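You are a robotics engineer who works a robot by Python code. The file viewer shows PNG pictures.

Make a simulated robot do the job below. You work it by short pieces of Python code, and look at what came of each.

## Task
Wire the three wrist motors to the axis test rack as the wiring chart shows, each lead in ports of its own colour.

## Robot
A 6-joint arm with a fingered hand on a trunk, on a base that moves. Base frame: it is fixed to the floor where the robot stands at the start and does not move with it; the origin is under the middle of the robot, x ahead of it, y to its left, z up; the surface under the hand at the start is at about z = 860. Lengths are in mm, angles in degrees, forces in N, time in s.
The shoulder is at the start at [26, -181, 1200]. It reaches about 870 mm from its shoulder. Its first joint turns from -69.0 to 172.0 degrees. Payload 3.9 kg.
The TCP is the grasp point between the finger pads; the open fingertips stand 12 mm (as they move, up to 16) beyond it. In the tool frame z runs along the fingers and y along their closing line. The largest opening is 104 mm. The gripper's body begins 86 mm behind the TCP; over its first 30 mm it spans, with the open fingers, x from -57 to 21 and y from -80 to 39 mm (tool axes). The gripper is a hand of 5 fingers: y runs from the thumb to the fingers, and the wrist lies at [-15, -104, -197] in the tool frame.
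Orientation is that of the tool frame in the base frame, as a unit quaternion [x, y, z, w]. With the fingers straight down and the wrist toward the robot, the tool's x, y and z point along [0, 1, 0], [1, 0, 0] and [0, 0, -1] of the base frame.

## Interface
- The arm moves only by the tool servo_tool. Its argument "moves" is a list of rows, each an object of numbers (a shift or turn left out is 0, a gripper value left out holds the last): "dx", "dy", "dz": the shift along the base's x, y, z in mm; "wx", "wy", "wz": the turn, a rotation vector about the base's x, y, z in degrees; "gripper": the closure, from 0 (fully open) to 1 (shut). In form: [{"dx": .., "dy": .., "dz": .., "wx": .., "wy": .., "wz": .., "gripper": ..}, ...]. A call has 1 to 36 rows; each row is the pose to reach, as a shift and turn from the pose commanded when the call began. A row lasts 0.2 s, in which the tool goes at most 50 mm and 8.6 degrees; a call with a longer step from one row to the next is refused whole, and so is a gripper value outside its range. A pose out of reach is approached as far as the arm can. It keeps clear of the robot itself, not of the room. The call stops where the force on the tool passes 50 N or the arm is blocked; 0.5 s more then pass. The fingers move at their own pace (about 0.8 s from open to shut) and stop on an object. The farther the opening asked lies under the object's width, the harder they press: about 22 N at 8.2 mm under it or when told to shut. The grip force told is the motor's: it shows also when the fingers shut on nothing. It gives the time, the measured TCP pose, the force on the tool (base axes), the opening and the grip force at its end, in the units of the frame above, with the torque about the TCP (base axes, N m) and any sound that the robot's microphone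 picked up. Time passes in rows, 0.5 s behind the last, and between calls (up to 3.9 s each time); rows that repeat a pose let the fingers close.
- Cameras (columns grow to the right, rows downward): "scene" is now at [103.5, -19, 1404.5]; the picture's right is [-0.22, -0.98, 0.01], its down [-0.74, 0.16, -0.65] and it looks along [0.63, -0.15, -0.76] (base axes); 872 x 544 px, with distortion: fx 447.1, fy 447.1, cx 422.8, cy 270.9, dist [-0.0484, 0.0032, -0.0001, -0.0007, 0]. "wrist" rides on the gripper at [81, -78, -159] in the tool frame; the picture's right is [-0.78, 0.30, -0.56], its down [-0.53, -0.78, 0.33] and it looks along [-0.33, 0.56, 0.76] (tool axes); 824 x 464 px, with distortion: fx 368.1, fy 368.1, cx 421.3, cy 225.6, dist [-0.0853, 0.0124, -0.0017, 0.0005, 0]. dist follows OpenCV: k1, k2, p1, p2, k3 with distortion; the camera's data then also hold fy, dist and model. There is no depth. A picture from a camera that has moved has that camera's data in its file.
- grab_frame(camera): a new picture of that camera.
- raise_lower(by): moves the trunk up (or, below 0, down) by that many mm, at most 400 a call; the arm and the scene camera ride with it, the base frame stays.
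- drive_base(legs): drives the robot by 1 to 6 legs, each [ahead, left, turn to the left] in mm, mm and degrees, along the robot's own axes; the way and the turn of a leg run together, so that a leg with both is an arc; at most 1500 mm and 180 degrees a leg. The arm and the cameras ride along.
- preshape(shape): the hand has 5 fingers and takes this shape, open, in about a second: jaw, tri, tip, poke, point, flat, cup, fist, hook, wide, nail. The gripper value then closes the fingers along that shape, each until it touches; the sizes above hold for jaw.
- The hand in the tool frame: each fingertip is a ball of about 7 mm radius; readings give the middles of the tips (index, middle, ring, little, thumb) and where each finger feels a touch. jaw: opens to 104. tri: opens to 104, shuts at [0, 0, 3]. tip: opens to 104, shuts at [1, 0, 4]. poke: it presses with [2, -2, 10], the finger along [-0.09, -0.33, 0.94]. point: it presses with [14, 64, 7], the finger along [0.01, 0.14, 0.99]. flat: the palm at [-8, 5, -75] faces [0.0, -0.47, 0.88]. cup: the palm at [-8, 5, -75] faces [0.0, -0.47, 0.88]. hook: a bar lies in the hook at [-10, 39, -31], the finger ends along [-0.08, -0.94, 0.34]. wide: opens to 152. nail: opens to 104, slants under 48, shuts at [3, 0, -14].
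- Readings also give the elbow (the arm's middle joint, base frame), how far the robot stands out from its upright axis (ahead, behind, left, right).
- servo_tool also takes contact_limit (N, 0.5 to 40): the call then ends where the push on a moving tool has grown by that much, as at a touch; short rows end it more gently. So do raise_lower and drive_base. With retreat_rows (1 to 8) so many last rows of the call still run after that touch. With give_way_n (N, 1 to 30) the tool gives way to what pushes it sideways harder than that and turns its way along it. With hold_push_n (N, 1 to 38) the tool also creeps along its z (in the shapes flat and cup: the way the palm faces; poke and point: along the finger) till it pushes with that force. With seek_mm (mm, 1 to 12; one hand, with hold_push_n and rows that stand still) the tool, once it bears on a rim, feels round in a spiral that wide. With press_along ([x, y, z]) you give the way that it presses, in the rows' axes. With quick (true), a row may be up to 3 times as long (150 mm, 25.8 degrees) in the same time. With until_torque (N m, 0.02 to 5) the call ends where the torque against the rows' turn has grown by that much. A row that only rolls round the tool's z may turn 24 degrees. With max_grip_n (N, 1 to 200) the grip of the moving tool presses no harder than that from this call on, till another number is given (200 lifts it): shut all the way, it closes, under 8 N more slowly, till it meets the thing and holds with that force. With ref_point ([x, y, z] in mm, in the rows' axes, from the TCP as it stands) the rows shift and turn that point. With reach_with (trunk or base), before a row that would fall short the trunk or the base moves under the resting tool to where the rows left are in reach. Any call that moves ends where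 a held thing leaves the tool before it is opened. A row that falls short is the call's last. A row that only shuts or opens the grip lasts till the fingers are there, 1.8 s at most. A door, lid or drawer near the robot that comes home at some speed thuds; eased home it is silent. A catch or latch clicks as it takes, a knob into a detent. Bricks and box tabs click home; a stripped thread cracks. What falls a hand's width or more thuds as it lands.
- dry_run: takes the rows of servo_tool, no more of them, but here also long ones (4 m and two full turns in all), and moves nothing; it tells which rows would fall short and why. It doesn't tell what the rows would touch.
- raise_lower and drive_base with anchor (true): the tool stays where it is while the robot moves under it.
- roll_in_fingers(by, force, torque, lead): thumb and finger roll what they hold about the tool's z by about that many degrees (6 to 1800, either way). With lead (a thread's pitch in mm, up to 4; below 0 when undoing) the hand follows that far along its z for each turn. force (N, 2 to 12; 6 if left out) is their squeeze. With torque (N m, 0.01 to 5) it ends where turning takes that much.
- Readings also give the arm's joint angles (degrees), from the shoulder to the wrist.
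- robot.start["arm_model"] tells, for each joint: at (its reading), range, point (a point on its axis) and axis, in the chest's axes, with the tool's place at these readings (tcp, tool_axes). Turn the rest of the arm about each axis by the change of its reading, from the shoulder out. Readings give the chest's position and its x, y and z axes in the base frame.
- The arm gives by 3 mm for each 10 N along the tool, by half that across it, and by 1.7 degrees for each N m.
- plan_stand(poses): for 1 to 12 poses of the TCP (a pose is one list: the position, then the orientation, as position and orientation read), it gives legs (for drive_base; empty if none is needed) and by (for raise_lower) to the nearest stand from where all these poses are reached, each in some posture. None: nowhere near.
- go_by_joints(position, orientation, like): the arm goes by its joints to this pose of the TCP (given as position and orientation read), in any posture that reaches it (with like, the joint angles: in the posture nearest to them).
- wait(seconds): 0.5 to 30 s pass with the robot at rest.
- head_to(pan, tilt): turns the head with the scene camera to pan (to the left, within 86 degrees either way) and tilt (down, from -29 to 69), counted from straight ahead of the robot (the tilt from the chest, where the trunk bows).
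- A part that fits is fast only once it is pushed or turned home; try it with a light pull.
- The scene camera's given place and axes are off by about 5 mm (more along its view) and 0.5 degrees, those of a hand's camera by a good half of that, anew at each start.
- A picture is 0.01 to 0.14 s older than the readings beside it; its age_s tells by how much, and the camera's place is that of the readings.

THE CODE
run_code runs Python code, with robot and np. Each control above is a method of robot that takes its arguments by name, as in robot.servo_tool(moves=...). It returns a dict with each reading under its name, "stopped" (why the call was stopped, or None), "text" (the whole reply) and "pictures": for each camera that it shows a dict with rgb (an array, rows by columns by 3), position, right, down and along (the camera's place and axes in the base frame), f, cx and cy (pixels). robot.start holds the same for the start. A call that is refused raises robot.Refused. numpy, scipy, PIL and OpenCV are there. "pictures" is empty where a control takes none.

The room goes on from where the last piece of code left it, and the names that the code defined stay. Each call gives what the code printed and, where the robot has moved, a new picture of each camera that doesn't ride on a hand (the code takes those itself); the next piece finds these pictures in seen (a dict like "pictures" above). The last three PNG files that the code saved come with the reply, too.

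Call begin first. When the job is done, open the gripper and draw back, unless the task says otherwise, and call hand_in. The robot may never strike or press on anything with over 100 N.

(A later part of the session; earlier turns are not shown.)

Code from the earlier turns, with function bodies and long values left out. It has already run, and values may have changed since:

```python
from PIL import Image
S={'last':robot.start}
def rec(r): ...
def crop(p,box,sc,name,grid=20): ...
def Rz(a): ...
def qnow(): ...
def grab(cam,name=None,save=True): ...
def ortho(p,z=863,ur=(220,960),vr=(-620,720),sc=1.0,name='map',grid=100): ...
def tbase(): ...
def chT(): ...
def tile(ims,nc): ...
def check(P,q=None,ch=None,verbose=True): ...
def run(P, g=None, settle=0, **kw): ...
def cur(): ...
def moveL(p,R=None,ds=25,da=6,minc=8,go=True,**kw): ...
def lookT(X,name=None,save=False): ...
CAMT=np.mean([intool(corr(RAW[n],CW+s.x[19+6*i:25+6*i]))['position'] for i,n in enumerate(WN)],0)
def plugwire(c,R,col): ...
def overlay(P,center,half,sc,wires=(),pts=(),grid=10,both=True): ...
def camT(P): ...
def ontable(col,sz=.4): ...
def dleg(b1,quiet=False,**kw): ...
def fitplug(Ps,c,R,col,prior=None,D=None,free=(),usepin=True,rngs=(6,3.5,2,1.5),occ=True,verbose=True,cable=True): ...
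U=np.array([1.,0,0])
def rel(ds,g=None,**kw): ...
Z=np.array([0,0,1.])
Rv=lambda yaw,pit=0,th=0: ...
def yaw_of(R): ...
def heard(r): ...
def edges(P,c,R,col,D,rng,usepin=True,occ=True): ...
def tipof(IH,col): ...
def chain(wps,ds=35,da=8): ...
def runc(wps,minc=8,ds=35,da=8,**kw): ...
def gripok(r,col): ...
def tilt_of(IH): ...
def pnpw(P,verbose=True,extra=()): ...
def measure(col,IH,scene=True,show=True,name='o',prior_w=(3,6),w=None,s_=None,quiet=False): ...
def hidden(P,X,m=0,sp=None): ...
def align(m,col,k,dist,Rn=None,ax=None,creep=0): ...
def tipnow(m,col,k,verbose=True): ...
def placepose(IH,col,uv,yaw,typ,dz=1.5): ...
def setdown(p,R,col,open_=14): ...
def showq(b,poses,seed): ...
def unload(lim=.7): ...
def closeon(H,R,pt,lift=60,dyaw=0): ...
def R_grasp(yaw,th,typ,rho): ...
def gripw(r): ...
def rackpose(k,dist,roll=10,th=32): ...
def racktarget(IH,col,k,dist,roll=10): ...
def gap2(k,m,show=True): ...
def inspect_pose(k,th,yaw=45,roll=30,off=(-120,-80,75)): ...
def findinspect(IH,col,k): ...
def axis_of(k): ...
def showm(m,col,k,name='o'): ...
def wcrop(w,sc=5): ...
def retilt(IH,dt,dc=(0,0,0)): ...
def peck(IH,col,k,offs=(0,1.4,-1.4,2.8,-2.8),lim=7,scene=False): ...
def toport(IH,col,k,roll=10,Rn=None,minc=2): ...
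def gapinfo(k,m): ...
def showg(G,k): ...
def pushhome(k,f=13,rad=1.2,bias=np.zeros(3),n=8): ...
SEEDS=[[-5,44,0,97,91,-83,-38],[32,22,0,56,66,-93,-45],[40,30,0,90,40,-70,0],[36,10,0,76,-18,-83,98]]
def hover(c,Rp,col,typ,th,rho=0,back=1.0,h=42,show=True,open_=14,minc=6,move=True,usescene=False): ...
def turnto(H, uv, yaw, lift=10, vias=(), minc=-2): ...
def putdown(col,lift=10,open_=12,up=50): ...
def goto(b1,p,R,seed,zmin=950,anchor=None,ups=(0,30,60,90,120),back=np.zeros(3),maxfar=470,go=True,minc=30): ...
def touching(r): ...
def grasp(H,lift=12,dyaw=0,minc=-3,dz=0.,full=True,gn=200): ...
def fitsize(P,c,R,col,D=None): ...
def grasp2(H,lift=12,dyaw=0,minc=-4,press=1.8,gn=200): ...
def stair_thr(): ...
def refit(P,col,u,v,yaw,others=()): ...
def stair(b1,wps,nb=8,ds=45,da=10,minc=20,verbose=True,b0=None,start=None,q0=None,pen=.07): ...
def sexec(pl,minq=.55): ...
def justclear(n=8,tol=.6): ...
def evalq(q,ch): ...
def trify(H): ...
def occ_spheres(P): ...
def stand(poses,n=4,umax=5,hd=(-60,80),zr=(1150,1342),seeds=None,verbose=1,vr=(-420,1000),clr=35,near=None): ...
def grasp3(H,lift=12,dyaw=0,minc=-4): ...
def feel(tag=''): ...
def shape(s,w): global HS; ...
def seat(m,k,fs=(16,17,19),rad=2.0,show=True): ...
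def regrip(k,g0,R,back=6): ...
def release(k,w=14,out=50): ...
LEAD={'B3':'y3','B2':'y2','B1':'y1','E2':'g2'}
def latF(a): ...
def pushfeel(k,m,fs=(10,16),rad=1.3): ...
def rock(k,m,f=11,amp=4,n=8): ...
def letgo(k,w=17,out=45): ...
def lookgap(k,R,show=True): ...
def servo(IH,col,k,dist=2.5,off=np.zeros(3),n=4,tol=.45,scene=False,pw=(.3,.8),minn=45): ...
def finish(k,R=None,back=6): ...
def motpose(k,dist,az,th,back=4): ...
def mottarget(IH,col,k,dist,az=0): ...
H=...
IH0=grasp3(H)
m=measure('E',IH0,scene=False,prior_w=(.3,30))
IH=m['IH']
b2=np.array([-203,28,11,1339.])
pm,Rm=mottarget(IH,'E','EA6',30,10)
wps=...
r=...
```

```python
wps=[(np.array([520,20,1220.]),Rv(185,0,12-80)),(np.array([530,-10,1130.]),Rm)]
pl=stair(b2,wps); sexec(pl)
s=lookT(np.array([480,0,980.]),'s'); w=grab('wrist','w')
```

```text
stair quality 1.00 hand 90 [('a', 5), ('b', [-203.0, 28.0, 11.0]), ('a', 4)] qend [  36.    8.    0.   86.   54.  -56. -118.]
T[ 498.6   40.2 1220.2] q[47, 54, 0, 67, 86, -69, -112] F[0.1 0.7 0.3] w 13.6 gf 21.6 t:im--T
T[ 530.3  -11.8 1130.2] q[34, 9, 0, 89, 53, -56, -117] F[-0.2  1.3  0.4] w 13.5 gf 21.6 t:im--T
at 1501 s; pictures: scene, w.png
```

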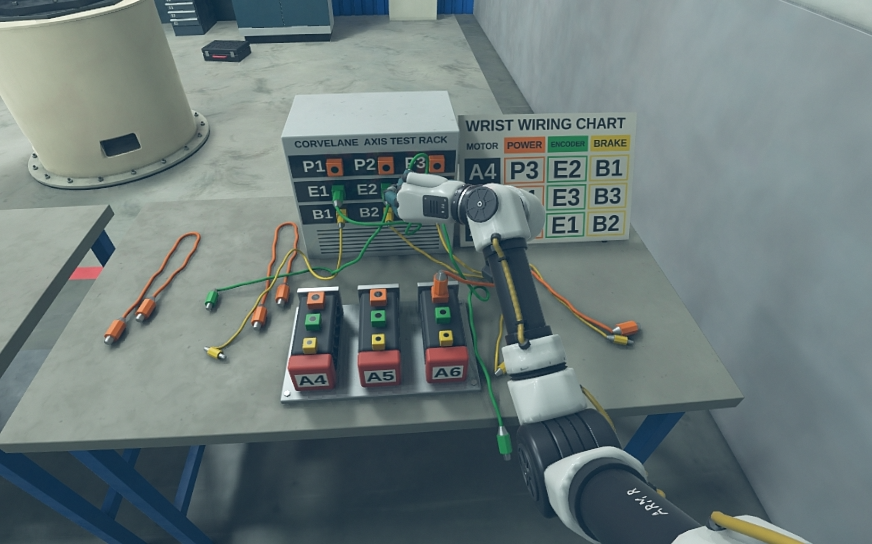

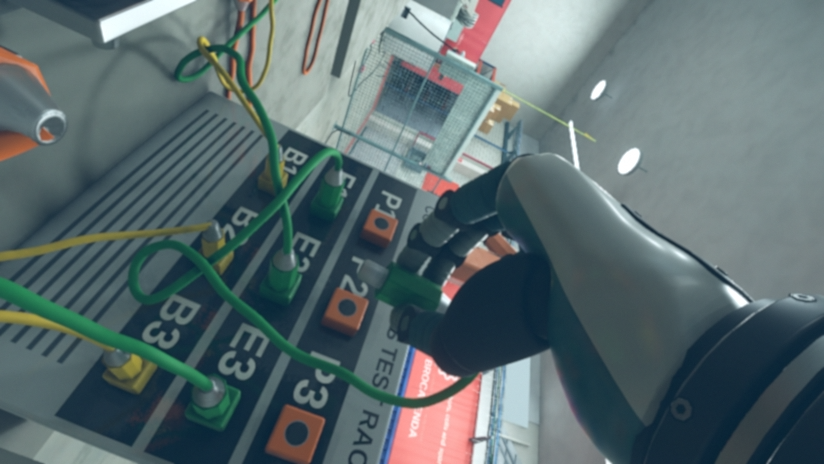

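```python
r=runc([(np.array([535,-5,1055.]),Rm)],minc=10,contact_limit=5)
r=runc([(np.array([430,-35,1055.]),Rm),(pm+Z*25,Rm)],minc=8,contact_limit=5)
m=measure('E',IH,scene=False,prior_w=(.3,30)); s=lookT(np.array([480,0,960.]),'s'); Image.fromarray(m['w']['rgb']).save('w.png')
```

```text
check ok True {'m': 30.41, 'cl': 45.45, 'sc': 178.35, 'sv': 0.29} hand (37.2, 'PA6plug', 12) jump 4 qend [  32.    8.    0.   79.   59.  -50. -129.]
T[ 535.9   -7.4 1053. ] q[32, 8, 0, 80, 60, -50, -128] F[-0.7  0.7  0.1] w 13.6 gf 21.7 t:im--T
check ok True {'m': 27.89, 'cl': 55.66, 'sc': 108.23, 'sv': 0.29} hand (31.0, 'PA6plug', 7) jump 7 qend [   5.   19.    0.  113.   61.  -47. -115.]
T[ 398.6  -64.8 1042.6] q[5, 20, 0, 113, 61, -46, -115] F[ 0.4  0.1 -0.5] w 13.6 gf 22.1 t:im--T
  pnp holes 2 edges 207 [ 0.2 -0.1 -0.3] sd [0.17 0.19 0.21]
  in hand c [3.1 0.1 4.1] tilt 12.2 skew -1.3 | tip [ 399.7  -65.7 1010.1] axis [-0.05 -0.01 -1.  ] | true-cmd [-0.  -3.6 -2.1] [50]
at 1513 s; pictures: scene, o.png, w.png
```

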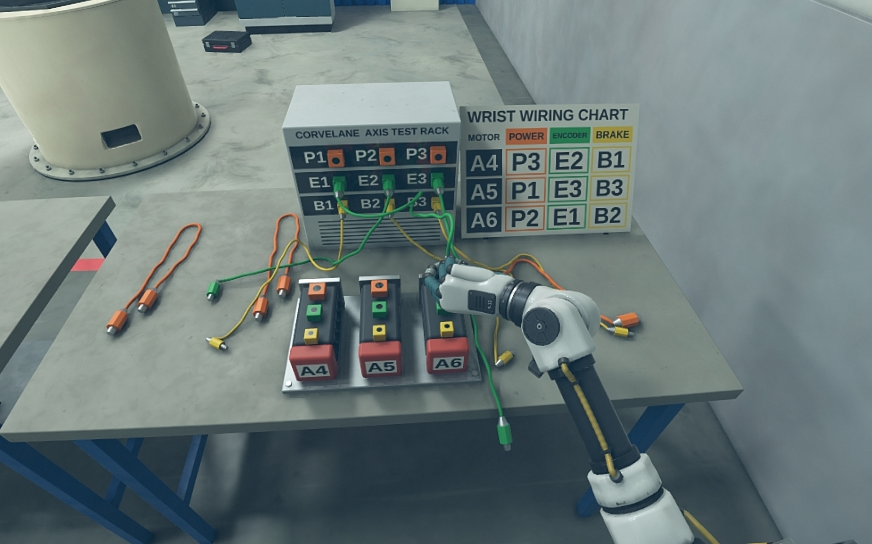

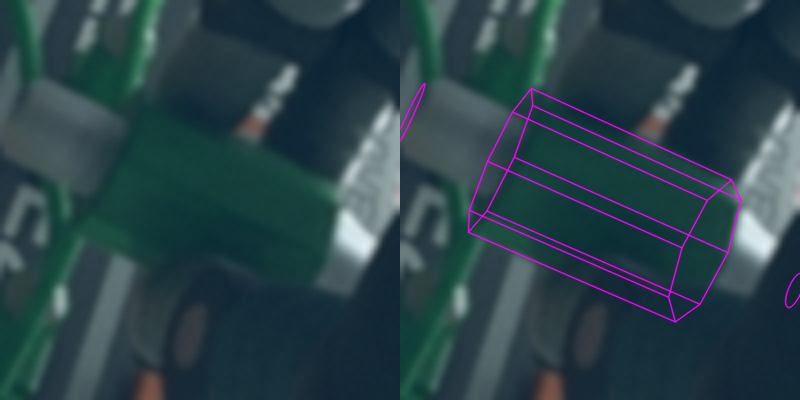

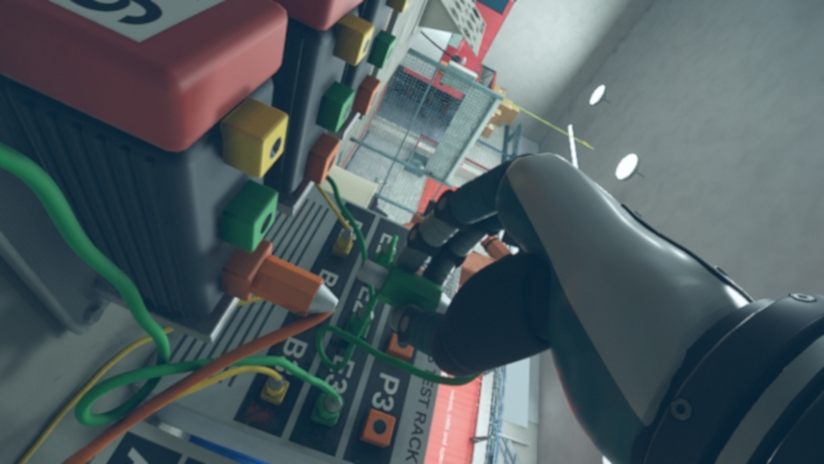

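```python
def ytouch(r=None):
    t=(r or S['last']).get('touch')
    if not t or t[4] is None: return None
    f=[x[1] for x in t[:2] if x is not None]
    return (np.mean(f)+t[4][1])/2 if f else None
def fixIH(IH,y=None):
    y=np.mean([ytouch(rec(robot.wait(seconds=.5))) for i in range(2)]) if y is None else y
    los=(IH[0]-CAMT)/np.linalg.norm(IH[0]-CAMT); c=IH[0]+los*(y-IH[0][1])/los[1]; print('  y touch %.1f'%y,np.round(IH[0],1),'->',np.round(c,1)); return (c,IH[1])
IH=fixIH(retilt(m['IH'],0.5)); m['IH']=IH
p,R=align(m,'E','EA6',5); moveL(p,R,minc=0,settle=1,ds=12)
m=servo(IH,'E','EA6',dist=3,pw=(.15,.3)); showm(m,'E','EA6')
```

```text
y touch -0.7 [3.1 0.1 4.1] -> [ 3.8 -0.7  2.5]
check ok True {'m': 29.79, 'cl': 65.65, 'sc': 104.6, 'sv': 0.26} hand (23.8, 'A6ports', 0) jump 4 qend [   4.   17.    0.  106.   68.  -42. -129.]
T[401.  -60.7 995.6] q[4, 17, 0, 106, 68, -42, -129] F[-0.3  0.2 -0.8] w 13.6 gf 21.6 t:im--T
   err [-0.9  0.6  2.3] axis [-0.01  0.01 -1.  ] [54] dv 0.6
   err [0.1 0.6 0.2] axis [-0.01  0.01 -1.  ] [50] dv 0.7
   err [0.1 0.5 0. ] axis [-0.01  0.01 -1.  ] [47] dv 0.6
   err [-0.9  0.1  0.3] axis [-0.03  0.03 -1.  ] [47] dv 1.2
   err [0.5 0.3 0. ] axis [-0.03  0.03 -1.  ] [47] dv 1.2
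at 1518 s; pictures: scene, o.png
```

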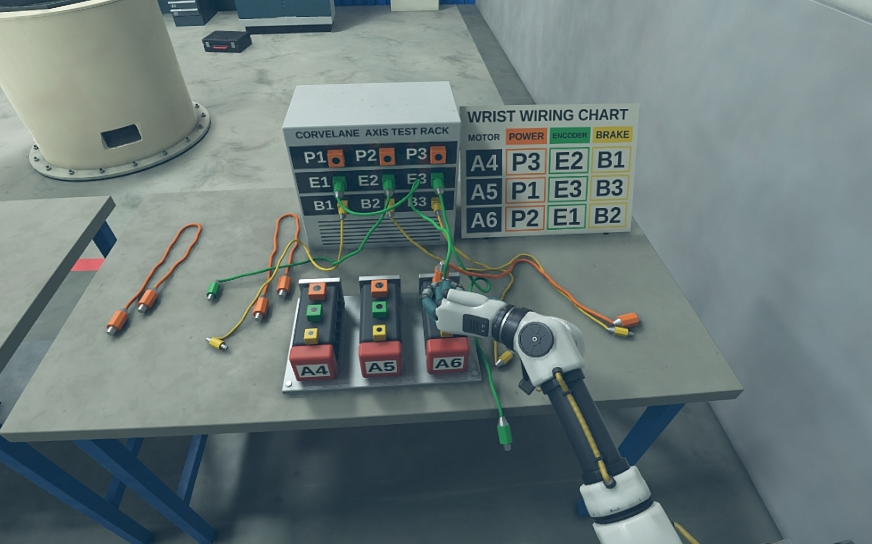

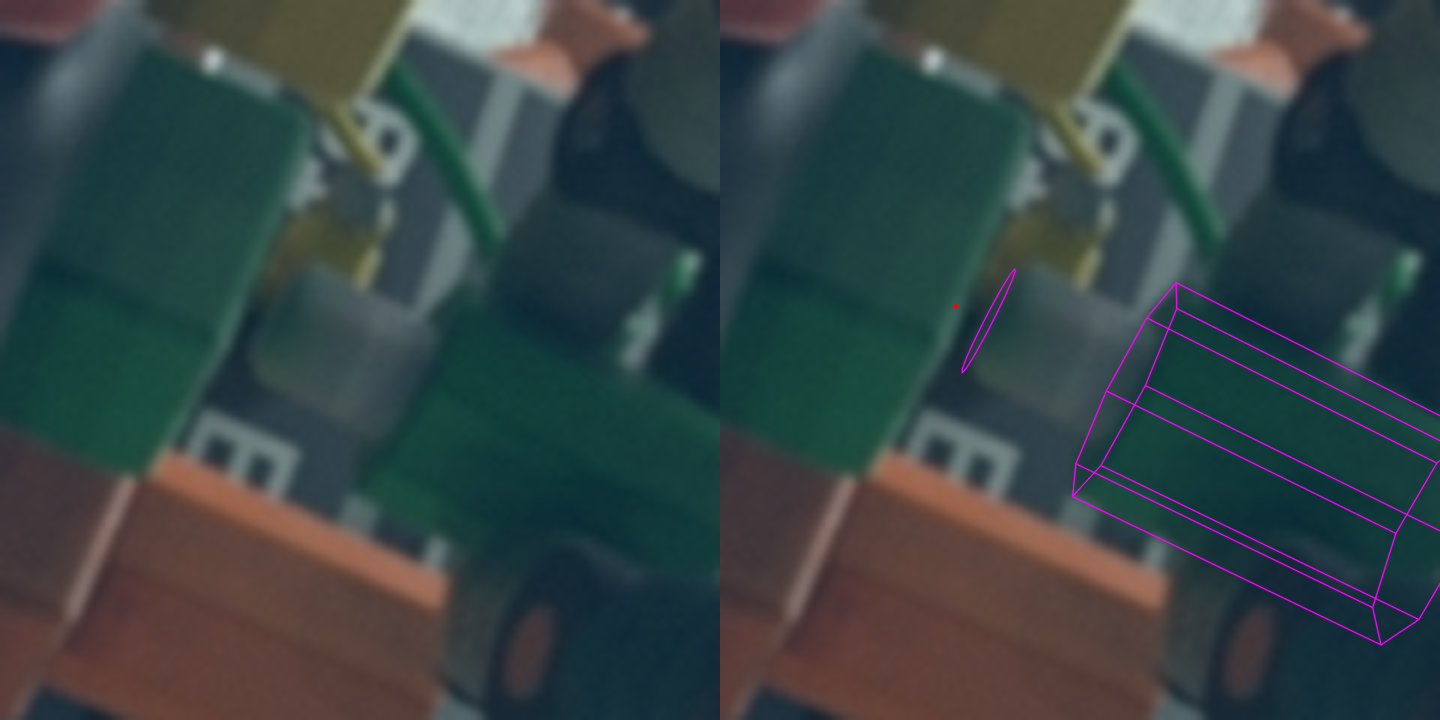

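```python
m,ok=peck(IH,'E','EA6',offs=(0,-1.4,1.4,-2.8,2.8)); print(ok)
if ok: r=rock('EA6',m)
G=gapinfo('EA6',m); showg(G,'EA6')
```

```text
err [ 1.  -0.7  0.4] axis [-0. -0. -1.] [40] dv 1.2
   err [-0.8  0.4  0.7] axis [-0.03  0.03 -1.  ] [65] dv 1.3
   err [-0.7  0.4  0.9] axis [-0.03  0.03 -1.  ] [47] dv 1.3
   err [ 0.3 -0.   0.7] axis [-0.02  0.02 -1.  ] [56] dv 1.0
T[402.  -60.  988.8] q[4, 17, 0, 105, 70, -41, -131] F[-1.1  0.3  3.3] w 13.9 gf 22.1
  STOPPED: stopped in row 8: the force on the tool changed by as much as was asked; the commanded pos t:im--T
  tip-port [ 1.4  1.2 -0.9]
  PECK 0 depth 0.9 []
T[401.3 -59.  992.5] q[4, 17, 0, 105, 70, -41, -130] F[-0.4 -0.1 -0.3] w 13.8 gf 21.7 t:im--T
   err [-0.4 -0.2 -1. ] axis [-0.    0.01 -1.  ] [47] dv 0.5
   err [ 0.1 -0.2 -0.9] axis [-0.    0.01 -1.  ] [45] dv 0.5
T[401.1 -59.5 989.3] q[4, 18, 0, 105, 71, -41, -131] F[1.3 1.  2.6] w 13.8 gf 21.6
  STOPPED: stopped in row 8: the force on the tool changed by as much as was asked; the commanded pos t:im--T
  tip-port [ 1.8  0.7 -1.2]
  PECK -1.4 depth 1.2 []
T[401.4 -60.5 991.6] q[4, 17, 0, 105, 69, -42, -130] F[ 0.5 -0.9 -0.6] w 13.8 gf 22.0 t:im--T
   err [ 2.2  1.2 -1. ] axis [-0.02  0.02 -1.  ] [46] dv 1.1
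   err [ 0.8  0.4 -1.1] axis [-0.02  0.02 -1.  ] [54] dv 1.5
   err [0.  0.7 1.8] axis [-0.03  0.04 -1.  ] [49] dv 1.8
   err [-0.1 -0.4  0.5] axis [-0.02  0.03 -1.  ] [50] dv 1.5
T[398.8 -63.3 984.5] q[3, 18, 0, 104, 71, -41, -132] F[0.1 0.7 5.6] w 14.3 gf 22.2 t:im--T
  tip-port [-1.6 -0.9 -5.7]
  PECK 1.4 depth 5.7 []
True
T[398.2 -60.8 979.9] q[3, 18, 0, 103, 73, -40, -134] F[-0.1 -0.5  9.1] w 14.6 gf 21.7 t:im--T
  depth by hand 9.6 [] [8.0, 14.4, 2.4] [-1.3, -15.2, 3.2]
  gap 2.9 axis [ 0.12  0.06 -0.99] body off [-2.2 -1.6  0. ] in hand [ 2.5 -0.6  1.8] [18]
at 1533 s; pictures: scene, o.png
```

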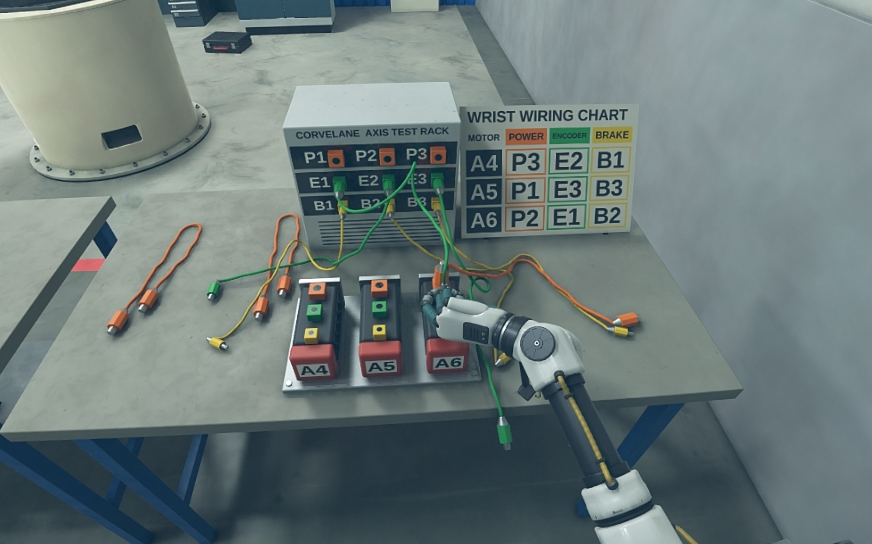

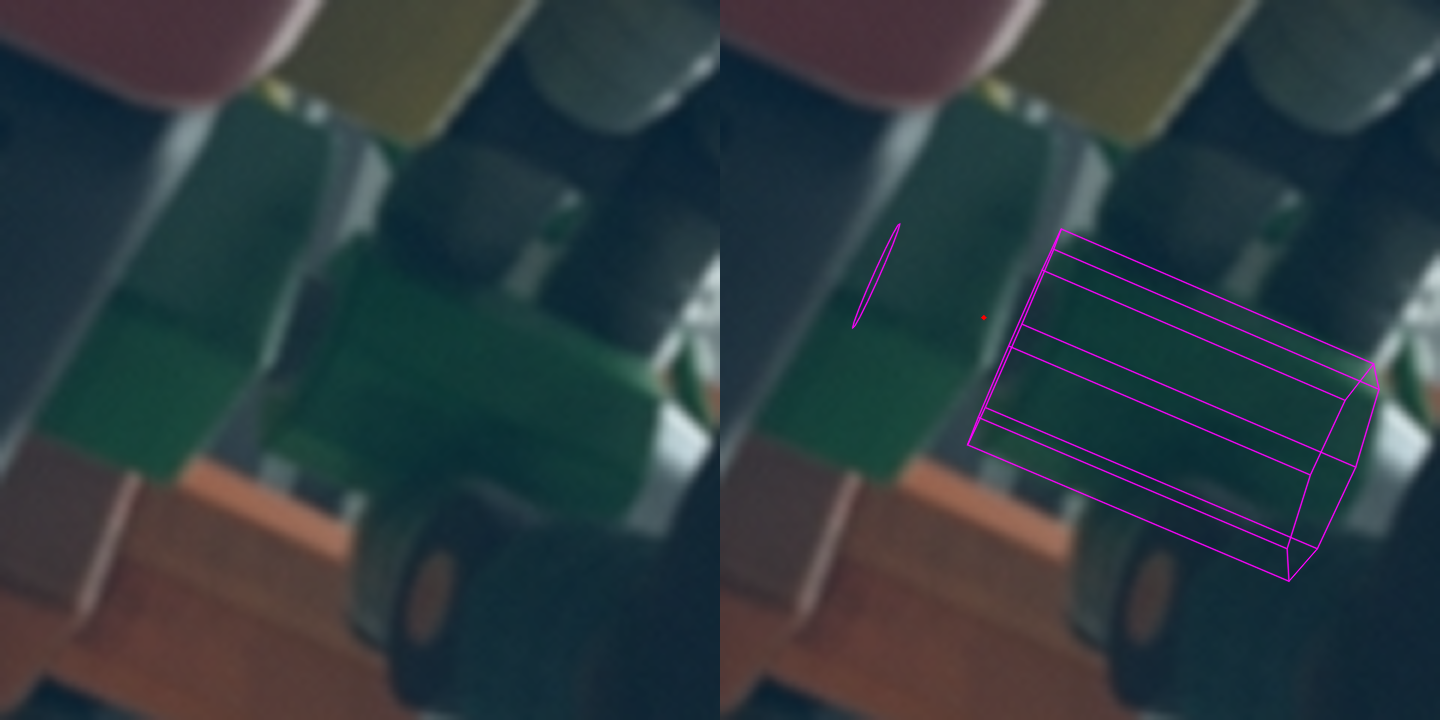

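```python
sn=pushfeel('EA6',m,fs=(16,17)); G=gapinfo('EA6',m); showg(G,'EA6')
```

```text
T[397.7 -61.2 975.4] q[3, 18, 0, 102, 74, -40, -136] F[-4.1 -1.3 15.7] w 13.5 gf 21.9 t:im--T
  heard: snap
   ['heard: snap']
  depth by hand 14.1 thumb [-0.8, -14.9, 3.2]
  gap -0.5 axis [ 0.13  0.06 -0.99] body off [-2.1 -1.4  0. ] in hand [ 0.7 -0.4  2.4] [26]
at 1535 s; pictures: scene, o.png
```

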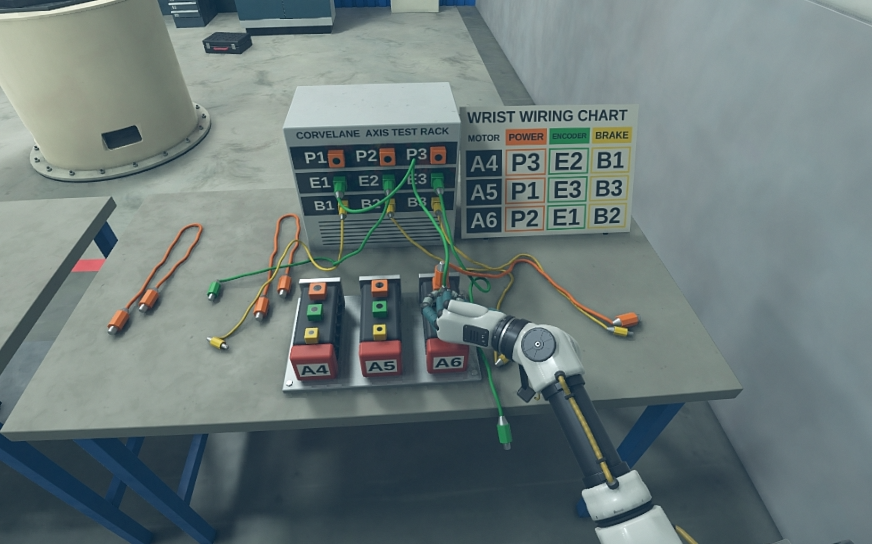

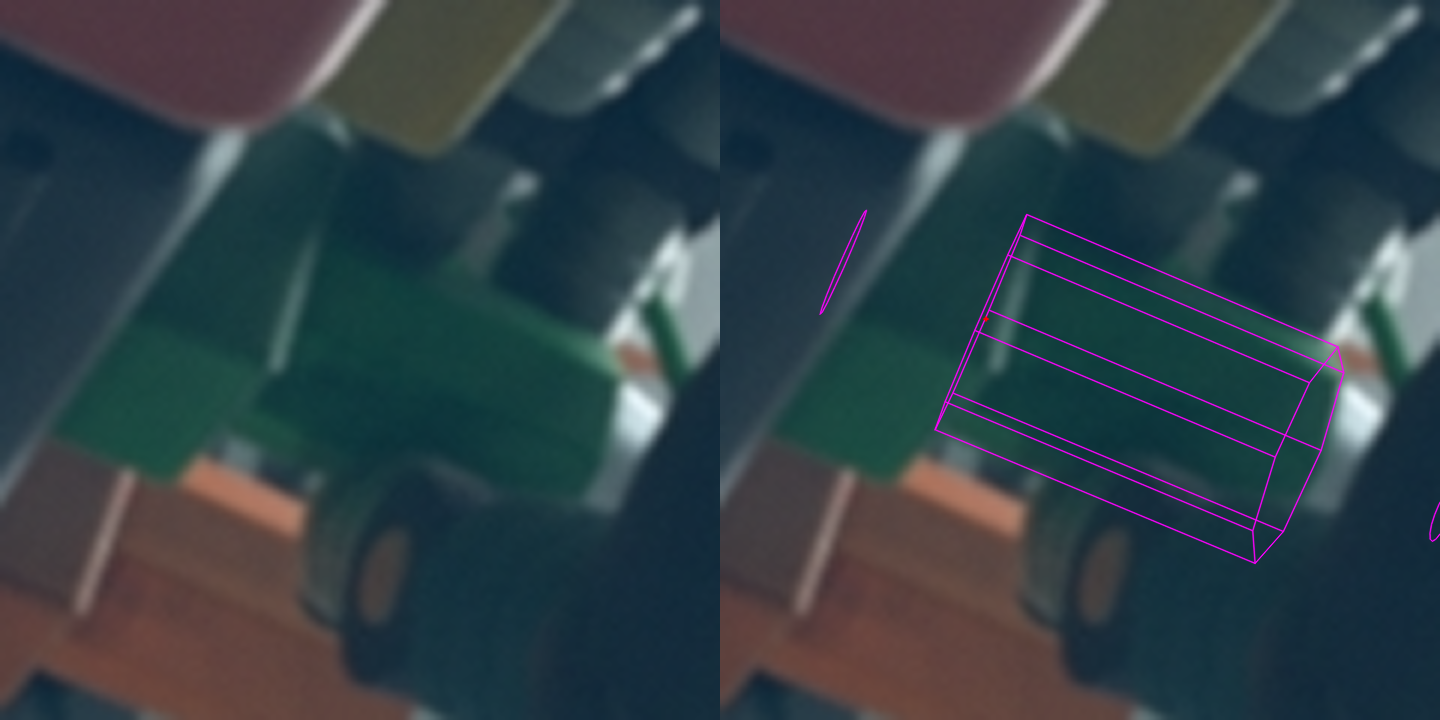

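```python
LEAD['EA6']='g1'
release('EA6')
rel([Z*15-U*10,Z*30-U*30,Z*50-U*55,Z*70-U*80],contact_limit=6)
w=grab('wrist','w'); s=lookT(np.array([500,-100,960.]),'s')
Image.fromarray(crop(s,(250,110,700,400),3,None,0)).save('o.png')
```

```text
T[396.8 -61.3 973.9] q[3, 18, 0, 103, 74, -40, -135] F[-1.8  1.5 10.6] w 13.4 gf 22.2 t:im--T
T[396.8 -61.4 974.4] q[3, 18, 0, 103, 73, -40, -135] F[0.9 2.2 8. ] w 13.4 gf 21.9 t:im--T
T[397.5 -61.7 976.9] q[3, 18, 0, 103, 73, -40, -134] F[-0.8 -0.1  0. ] w 33.7 gf 0.0 mF[-0.3  0.3  0.6]
T[ 347.8  -71.  1012.8] q[-6, 22, 0, 118, 67, -38, -122] F[-0.5 -0.1 -0.5] w 33.7 gf 0.1
   []
T[ 269.8  -71.9 1081. ] q[-19, 29, 0, 139, 52, -36, -101] F[-0.4 -0.2  0.3] w 33.7 gf 0.1
at 1549 s; pictures: scene, w.png, o.png
```

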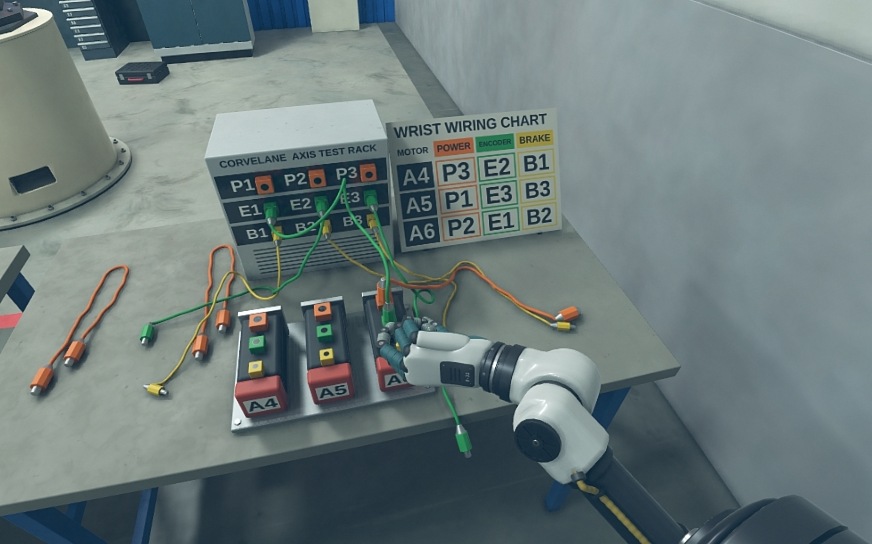

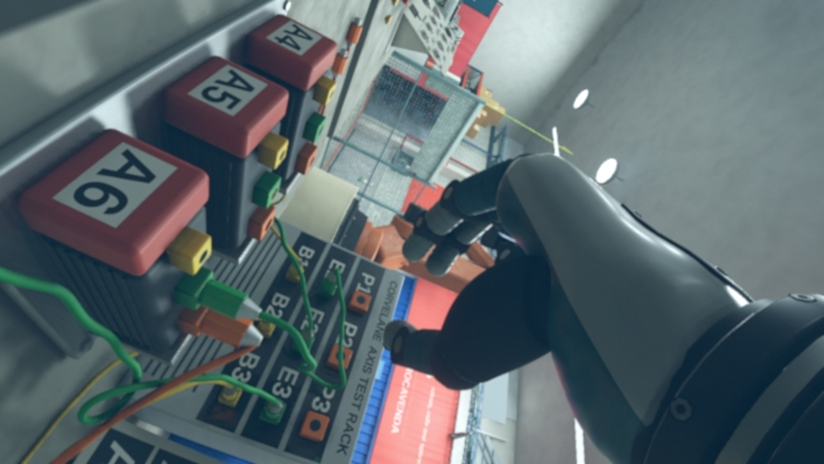

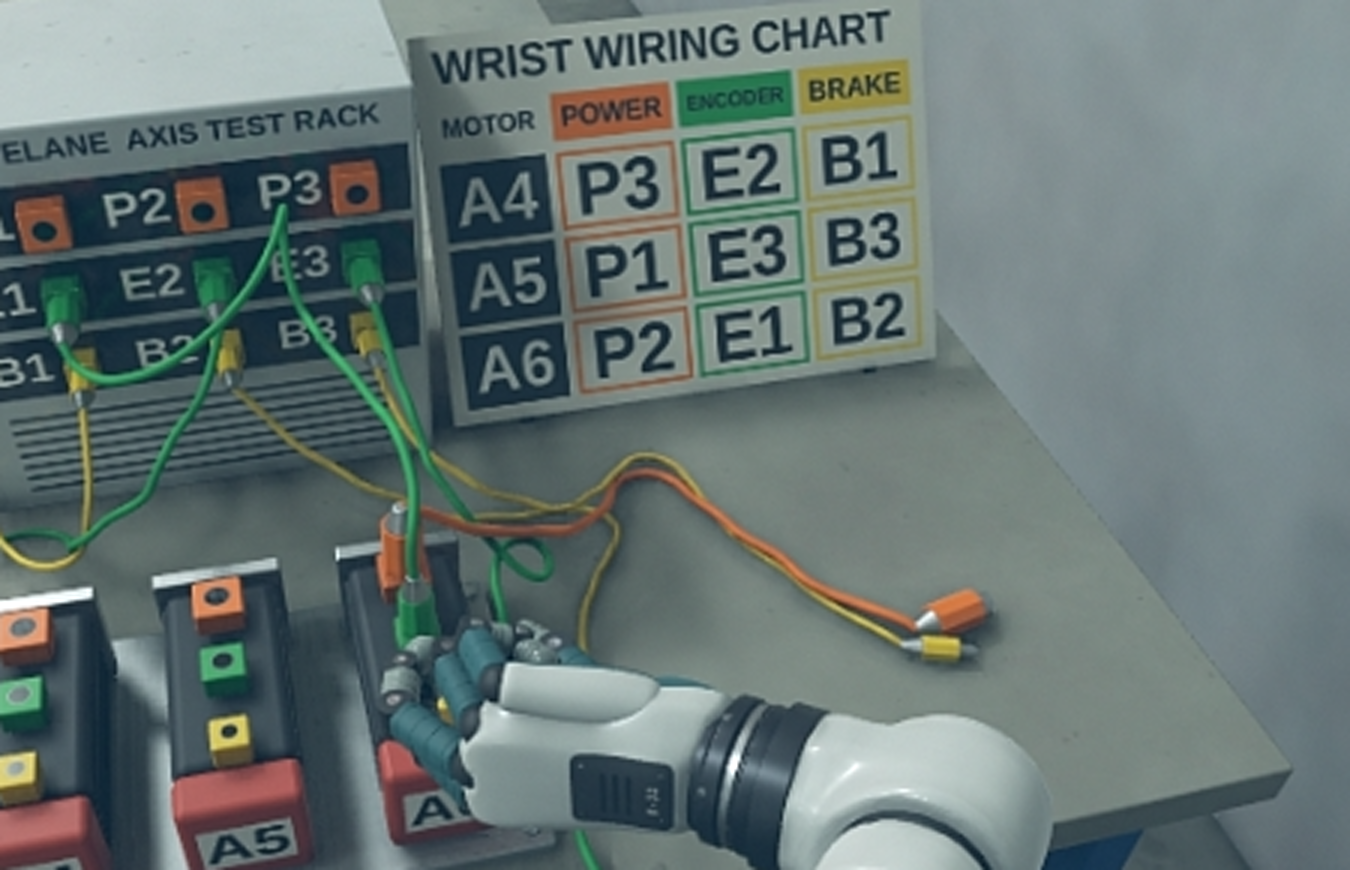

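```python
s=lookT(np.array([420,-330,870.]),'s')
ortho(s,868,(180,720),(-600,-60),2,'map')
co,Ro=refit(s,'P',405,-445,290); cy,Ry3=refit(s,'B',383,-415,255)
Image.fromarray(tile(overlay(s,co,40,8,plugwire(co,Ro,'P')+plugwire(cy,Ry3,'B'),grid=0),2)).save('o.png')
```

```text
fit P [ 407.  -430.3  872.3] axis [ 0.17 -0.98  0.01] yaw 280.0 n [44] mad 0.17 sd [0.44 0.45 0.4  0.73 1.13]
  fit B [ 384.2 -411.   868.1] axis [-0.36 -0.93 -0.  ] yaw 248.7 n [41] mad 0.12 sd [0.39 0.4  0.4  0.68 1.92]
at 1551 s; pictures: scene, map.png, o.png
```

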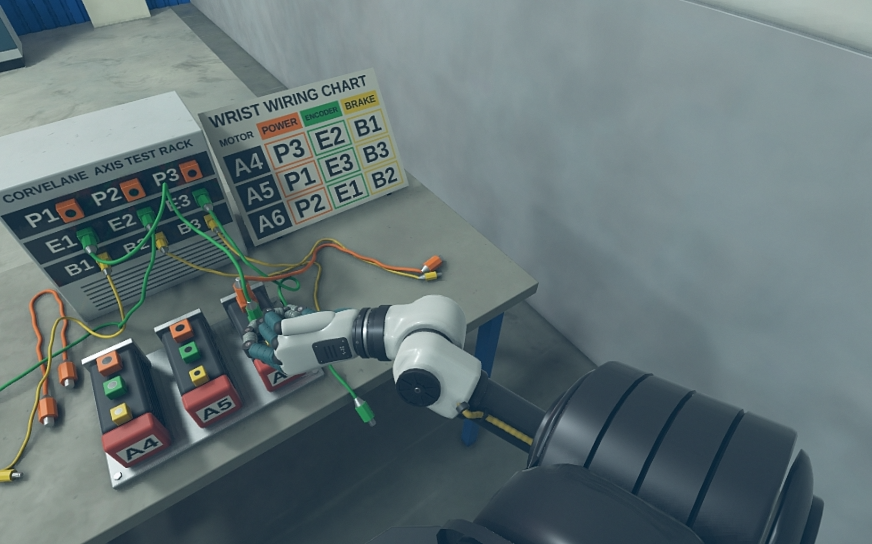

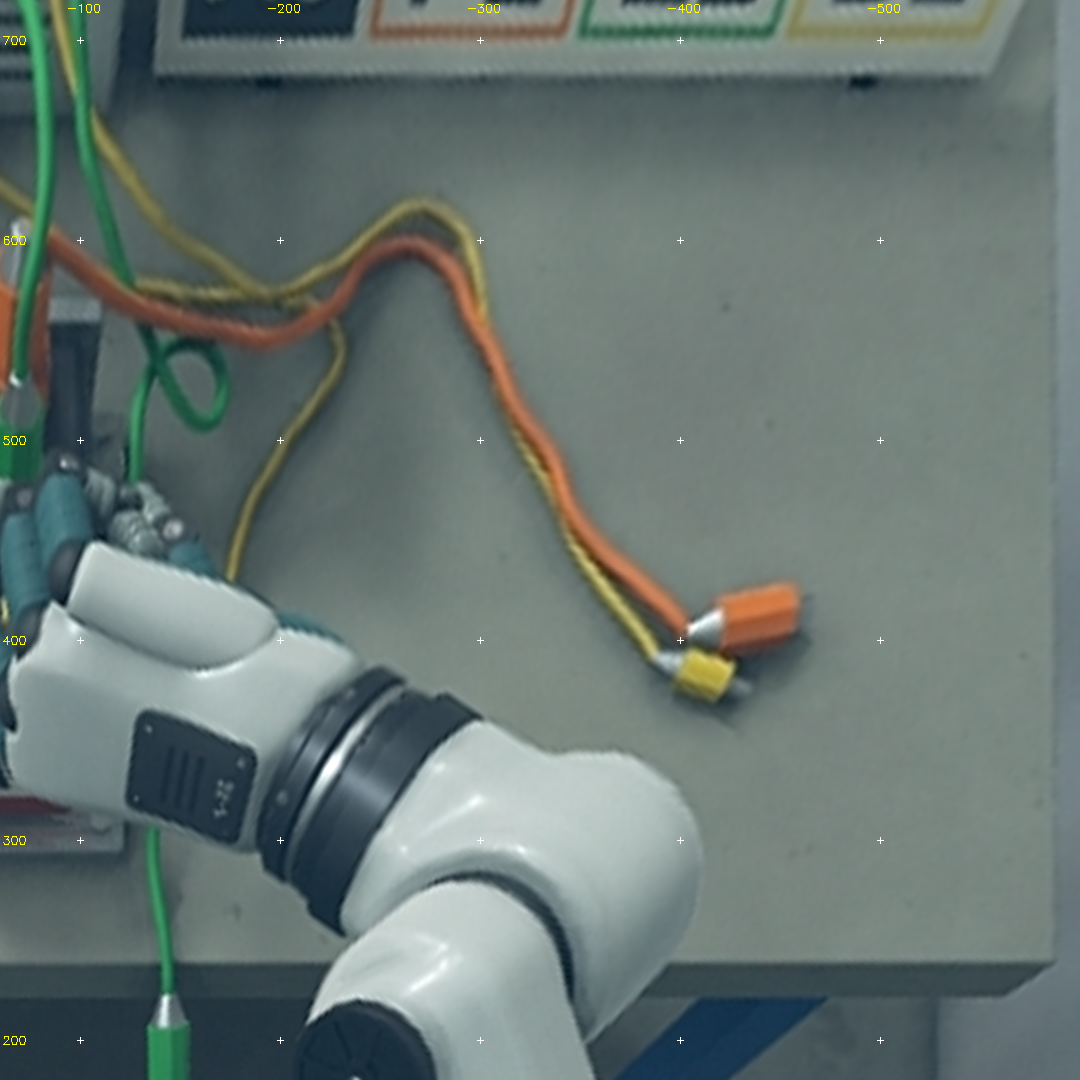

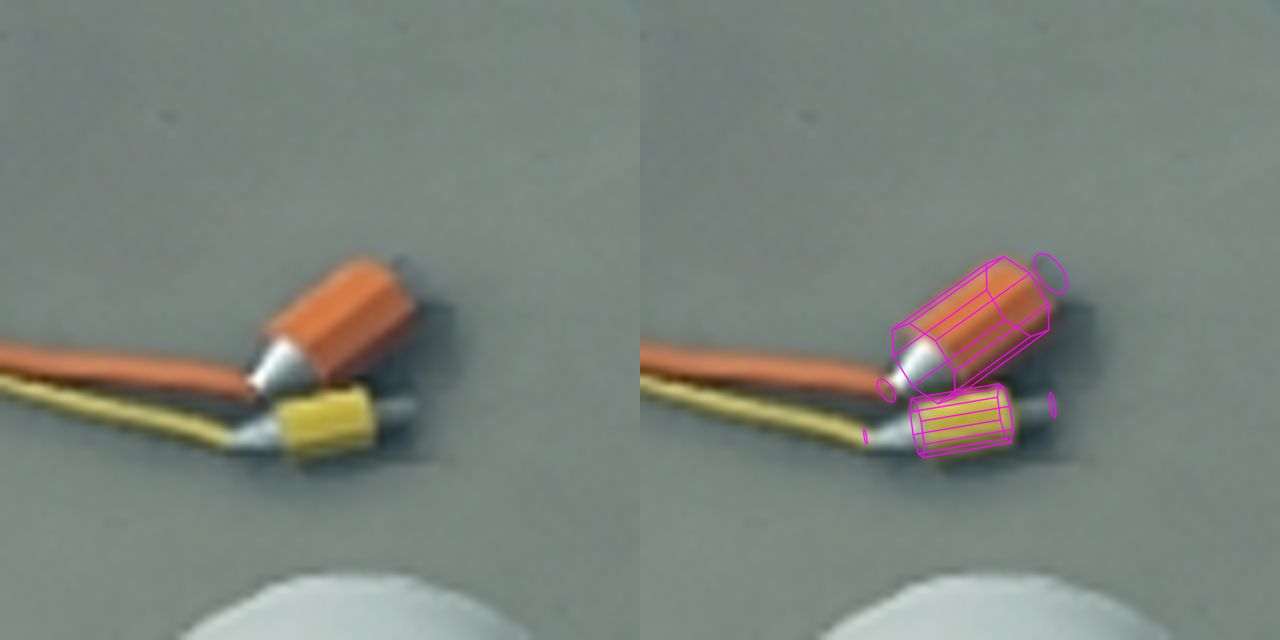

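```python
Rn=Rv(95,0,0); pn=np.array([385,-448,873.])
b,qs,cost=stand([(pn,Rn),(pn+Z*80,Rn),(pn+np.array([60,10,0]),Rn)],n=3,zr=1339,near=tbase())
for y in (-45,-30,-15):
    Rg=R_grasp(y,18,'P',0); pg=np.array([425,-415,876.])
    print(y); stand([(pg,Rg),(pg+Z*70,Rg)],n=3,zr=1339,hd=(-60,80))
```

```text
  cost 0.1 base [-156.  -38.   -0. 1339.]
       [21, 25, 0, 74, 32, -60, -14] m 48 cl 103 sc 204 sv 0.35 det -1.1
       [22, 30, 0, 86, 34, -72, -8] m 43 cl 183 sc 218 sv 0.38 det -1.1
       [36, 20, 0, 54, 28, -56, -21] m 43 cl 103 sc 228 sv 0.25 det -1.0
-45
  cost 0.5 base [   5.  131.  -16. 1339.]
       [40, 5, 0, 38, -37, -83, 128] m 28 cl 91 sc 193 sv 0.22 det -1.2
       [39, 5, 0, 53, -36, -94, 119] m 21 cl 105 sc 199 sv 0.31 det -1.5
-30
  cost 0.0 base [ -36.  121.  -13. 1339.]
       [37, 7, 0, 43, -35, -76, 117] m 30 cl 90 sc 189 sv 0.25 det -1.3
       [37, 8, 0, 57, -34, -87, 108] m 28 cl 118 sc 196 sv 0.33 det -1.5
-15
  cost 0.0 base [ -39.  143.   -0. 1339.]
       [19, 25, 0, 66, -16, -76, 107] m 39 cl 95 sc 198 sv 0.34 det -1.2
       [19, 29, 0, 77, -11, -87, 103] m 28 cl 131 sc 213 sv 0.36 det -1.2
at 1551 s; pictures: none, as the robot has not moved
```

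```python
b=np.array([-36,125,-11,1339.]); Rn=Rv(10,0,0)
wps=[(np.array([290,-150,1120.]),Rv(150,0,-45)),(np.array([330,-330,1080.]),Rv(90,0,0)),(np.array([380,-440,980.]),Rn)]
pl=stair(b,wps)
showq(b,[(np.array([386,-453,873.]),Rn),(np.array([440,-455,873.]),Rv(65,0,0))],pl['q'] if pl else SEEDS[3])
```

```text
stair: none; reached (0.25, (0, 2, 1)) 23
   True [ 28.  18.   0.  58. -17. -70.  66.] {'m': 41.39, 'cl': 103.0, 'sc': 195.99, 'sv': 0.32, 'det': -1.26}
   True [ 33.  25.   0.  53.  21. -52.  -1.] {'m': 48.0, 'cl': 103.0, 'sc': 238.37, 'sv': 0.25, 'det': -0.87}
at 1551 s; pictures: none, as the robot has not moved
```

```python
print(evalq(qnow(),chT()))
for wps in ([(np.array([340,-150,1100.]),cur()[1]),(np.array([380,-260,1100.]),Rv(150,0,-45)),(np.array([380,-380,1040.]),Rv(90,0,0)),(np.array([380,-440,980.]),Rn)],
            [(np.array([320,-100,1090.]),cur()[1]),(np.array([350,-200,1080.]),Rv(130,0,-30)),(np.array([380,-380,1020.]),Rv(70,0,0)),(np.array([380,-440,980.]),Rn)]):
    P=chain(wps); check(P); pl=stair(b,wps)
```

```text
{'m': np.float64(4.699999999999989), 'cl': np.float64(204.22741873975087), 'sc': np.float64(91.84909927080676), 'sv': np.float64(0.2155570312315838), 'det': np.float64(-0.24993698006535364)}
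check ok True {'m': 8.19, 'cl': 195.3, 'sc': 121.0, 'sv': 0.11} hand (104.0, 'EA6plug', 0) jump 21 qend [ 31.  30.   0.  67. -11. -93.  76.]
  stair quality 0.52 hand 105 [('a', 7), ('b', [-36.0, 125.0, -11.0]), ('a', 18)] qend [ 28.  21.   0.  78. -14. -90.  60.]
check ok True {'m': 9.21, 'cl': 188.99, 'sc': 107.76, 'sv': 0.22} hand (92.3, 'EA6plug', 0) jump 13 qend [ 31.  30.   0.  67. -11. -93.  76.]
  stair quality 0.76 hand 92 [('a', 11), ('b', [-36.0, 125.0, -11.0]), ('a', 12)] qend [ 28.  21.   0.  78. -14. -90.  60.]
at 1551 s; pictures: none, as the robot has not moved
```

```python
sexec(pl); shape('tip',30)
r=rel([Z*0]*3,g=1.0,max_grip_n=8)
moveL([380,-445,925],Rn,settle=2)
w=camT(grab('wrist','w'))
co,Ro,_=fitplug([w],co,Ro,'P',ontable('P'),cable=False); cy,Ry3,_=fitplug([w],cy,Ry3,'B',ontable('B'),cable=False)
Image.fromarray(tile(overlay(w,co,90,4,plugwire(co,Ro,'P')+plugwire(cy,Ry3,'B'),grid=0),2)).save('o.png'); print(S['last']['fingertips'])
```

```text
T[ 355.6 -223.8 1072.9] q[16, 23, 0, 120, 13, -90, -20] F[-0.1  0.6 -0.3] w 33.7 gf 0.0
T[ 378.1 -438.3  981.3] q[28, 21, 0, 79, -14, -91, 59] F[ 0.2 -0.5  0. ] w 33.7 gf 0.0
T[ 377.9 -438.6  981. ] q[28, 21, 0, 79, -14, -91, 59] F[-0.7  0.1  0.4] w 27.2 gf 0.0 mF[-0.1 -0.1  0.1]
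T[ 377.9 -438.6  981. ] q[28, 21, 0, 79, -14, -91, 59] F[-0.3  0.4  0.6] w 0.0 gf 7.9 mF[-0.1 -0.1 -0. ]
check ok True {'m': 28.33, 'cl': 155.0, 'sc': 196.69, 'sv': 0.37} hand (54.0, 'table', 0) jump 4 qend [ 27.  19.   0.  70. -16. -81.  63.]
T[ 379.3 -443.6  926. ] q[26, 20, 0, 72, -15, -82, 62] F[ 0.3  0.7 -0.3] w 0.0 gf 8.1 mF[ 0.1 -0.1 -0.2]
  fit P [ 407.  -429.2  876.6] axis [ 0.2  -0.98 -0.02] yaw 281.3 n [193] mad 0.16 sd [0.1  0.29 0.57 0.45 0.17]
  fit B [ 383.6 -410.9  868.3] axis [-0.32 -0.95  0.02] yaw 251.4 n [129] mad 0.17 sd [0.14 0.16 0.42 0.57 0.24]
[[1.6, 2.3, 3.5], [-9.2, -1.4, -59.1], [-25.0, -3.6, -65.8], [-36.6, -6.2, -70.3], [-0.2, -6.9, 3.1]]
at 1572 s; pictures: scene, w.png, o.png
```

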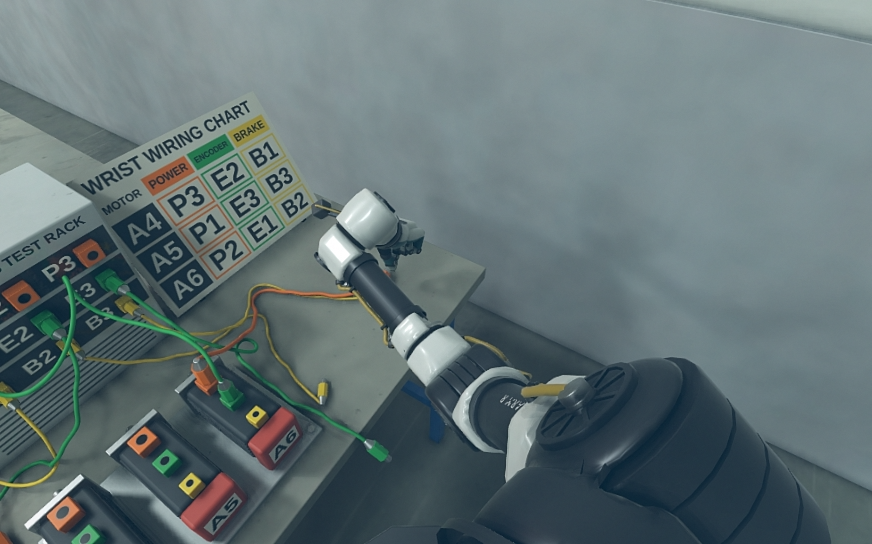

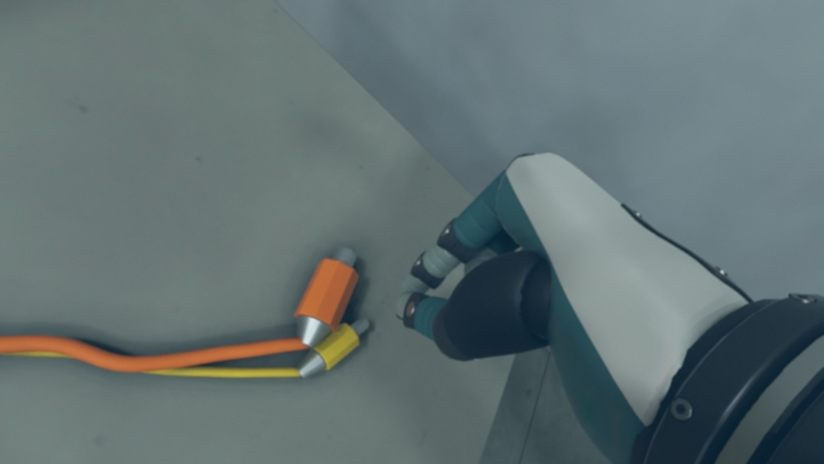

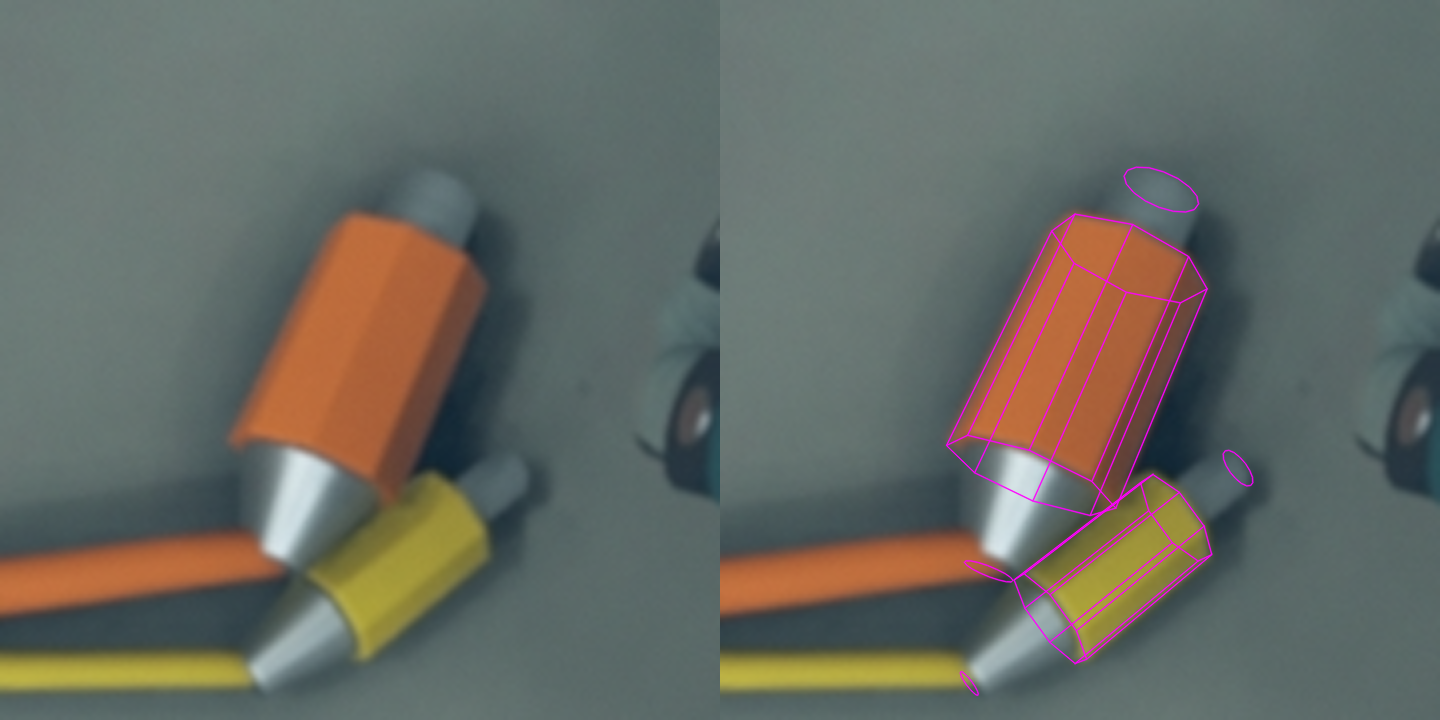

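```python
moveL([386,-452,885],Rn,settle=1,minc=0)
r=rel([-Z*z for z in np.linspace(2,11.7,6)],contact_limit=2.5)
hg=np.array([401,-399,0.]); z0=max(cur()[0][2],873.2); d0=np.array([-15,-53,0.])
P=[(hg+Rz(a)@d0*(1-.1*a/65)+Z*z0,Rz(a*.8)@Rn) for a in np.linspace(4,68,12)]
r=run(P,contact_limit=5)
d=Rz(68)@np.array([-1,0,0.]); rel([d*4,d*6+Z*10,d*6+Z*30,d*6+Z*55])
w=camT(grab('wrist','w'))
```

```text
check ok True {'m': 38.25, 'cl': 115.0, 'sc': 196.71, 'sv': 0.33} hand (14.0, 'table', 0) jump 6 qend [ 29.  18.   0.  60. -17. -73.  65.]
T[ 384.9 -449.9  887.5] q[28, 18, 0, 62, -17, -74, 65] F[-0.2 -0.1  0.6] w 0.0 gf 7.8
T[ 385.5 -449.9  873.8] q[28, 18, 0, 60, -17, -72, 66] F[-0.1 -1.2 -0.9] w 0.0 gf 7.6
T[ 439.8 -427.4  874.3] q[29, 23, 0, 61, 17, -56, 5] F[-0.5 -0.4 -0.4] w 0.0 gf 7.9
T[ 436.9 -432.7  930.1] q[29, 26, 0, 71, 18, -65, 7] F[ 0.4 -0.2  0.1] w 0.0 gf 8.7
at 1579 s; pictures: scene, w.png
```

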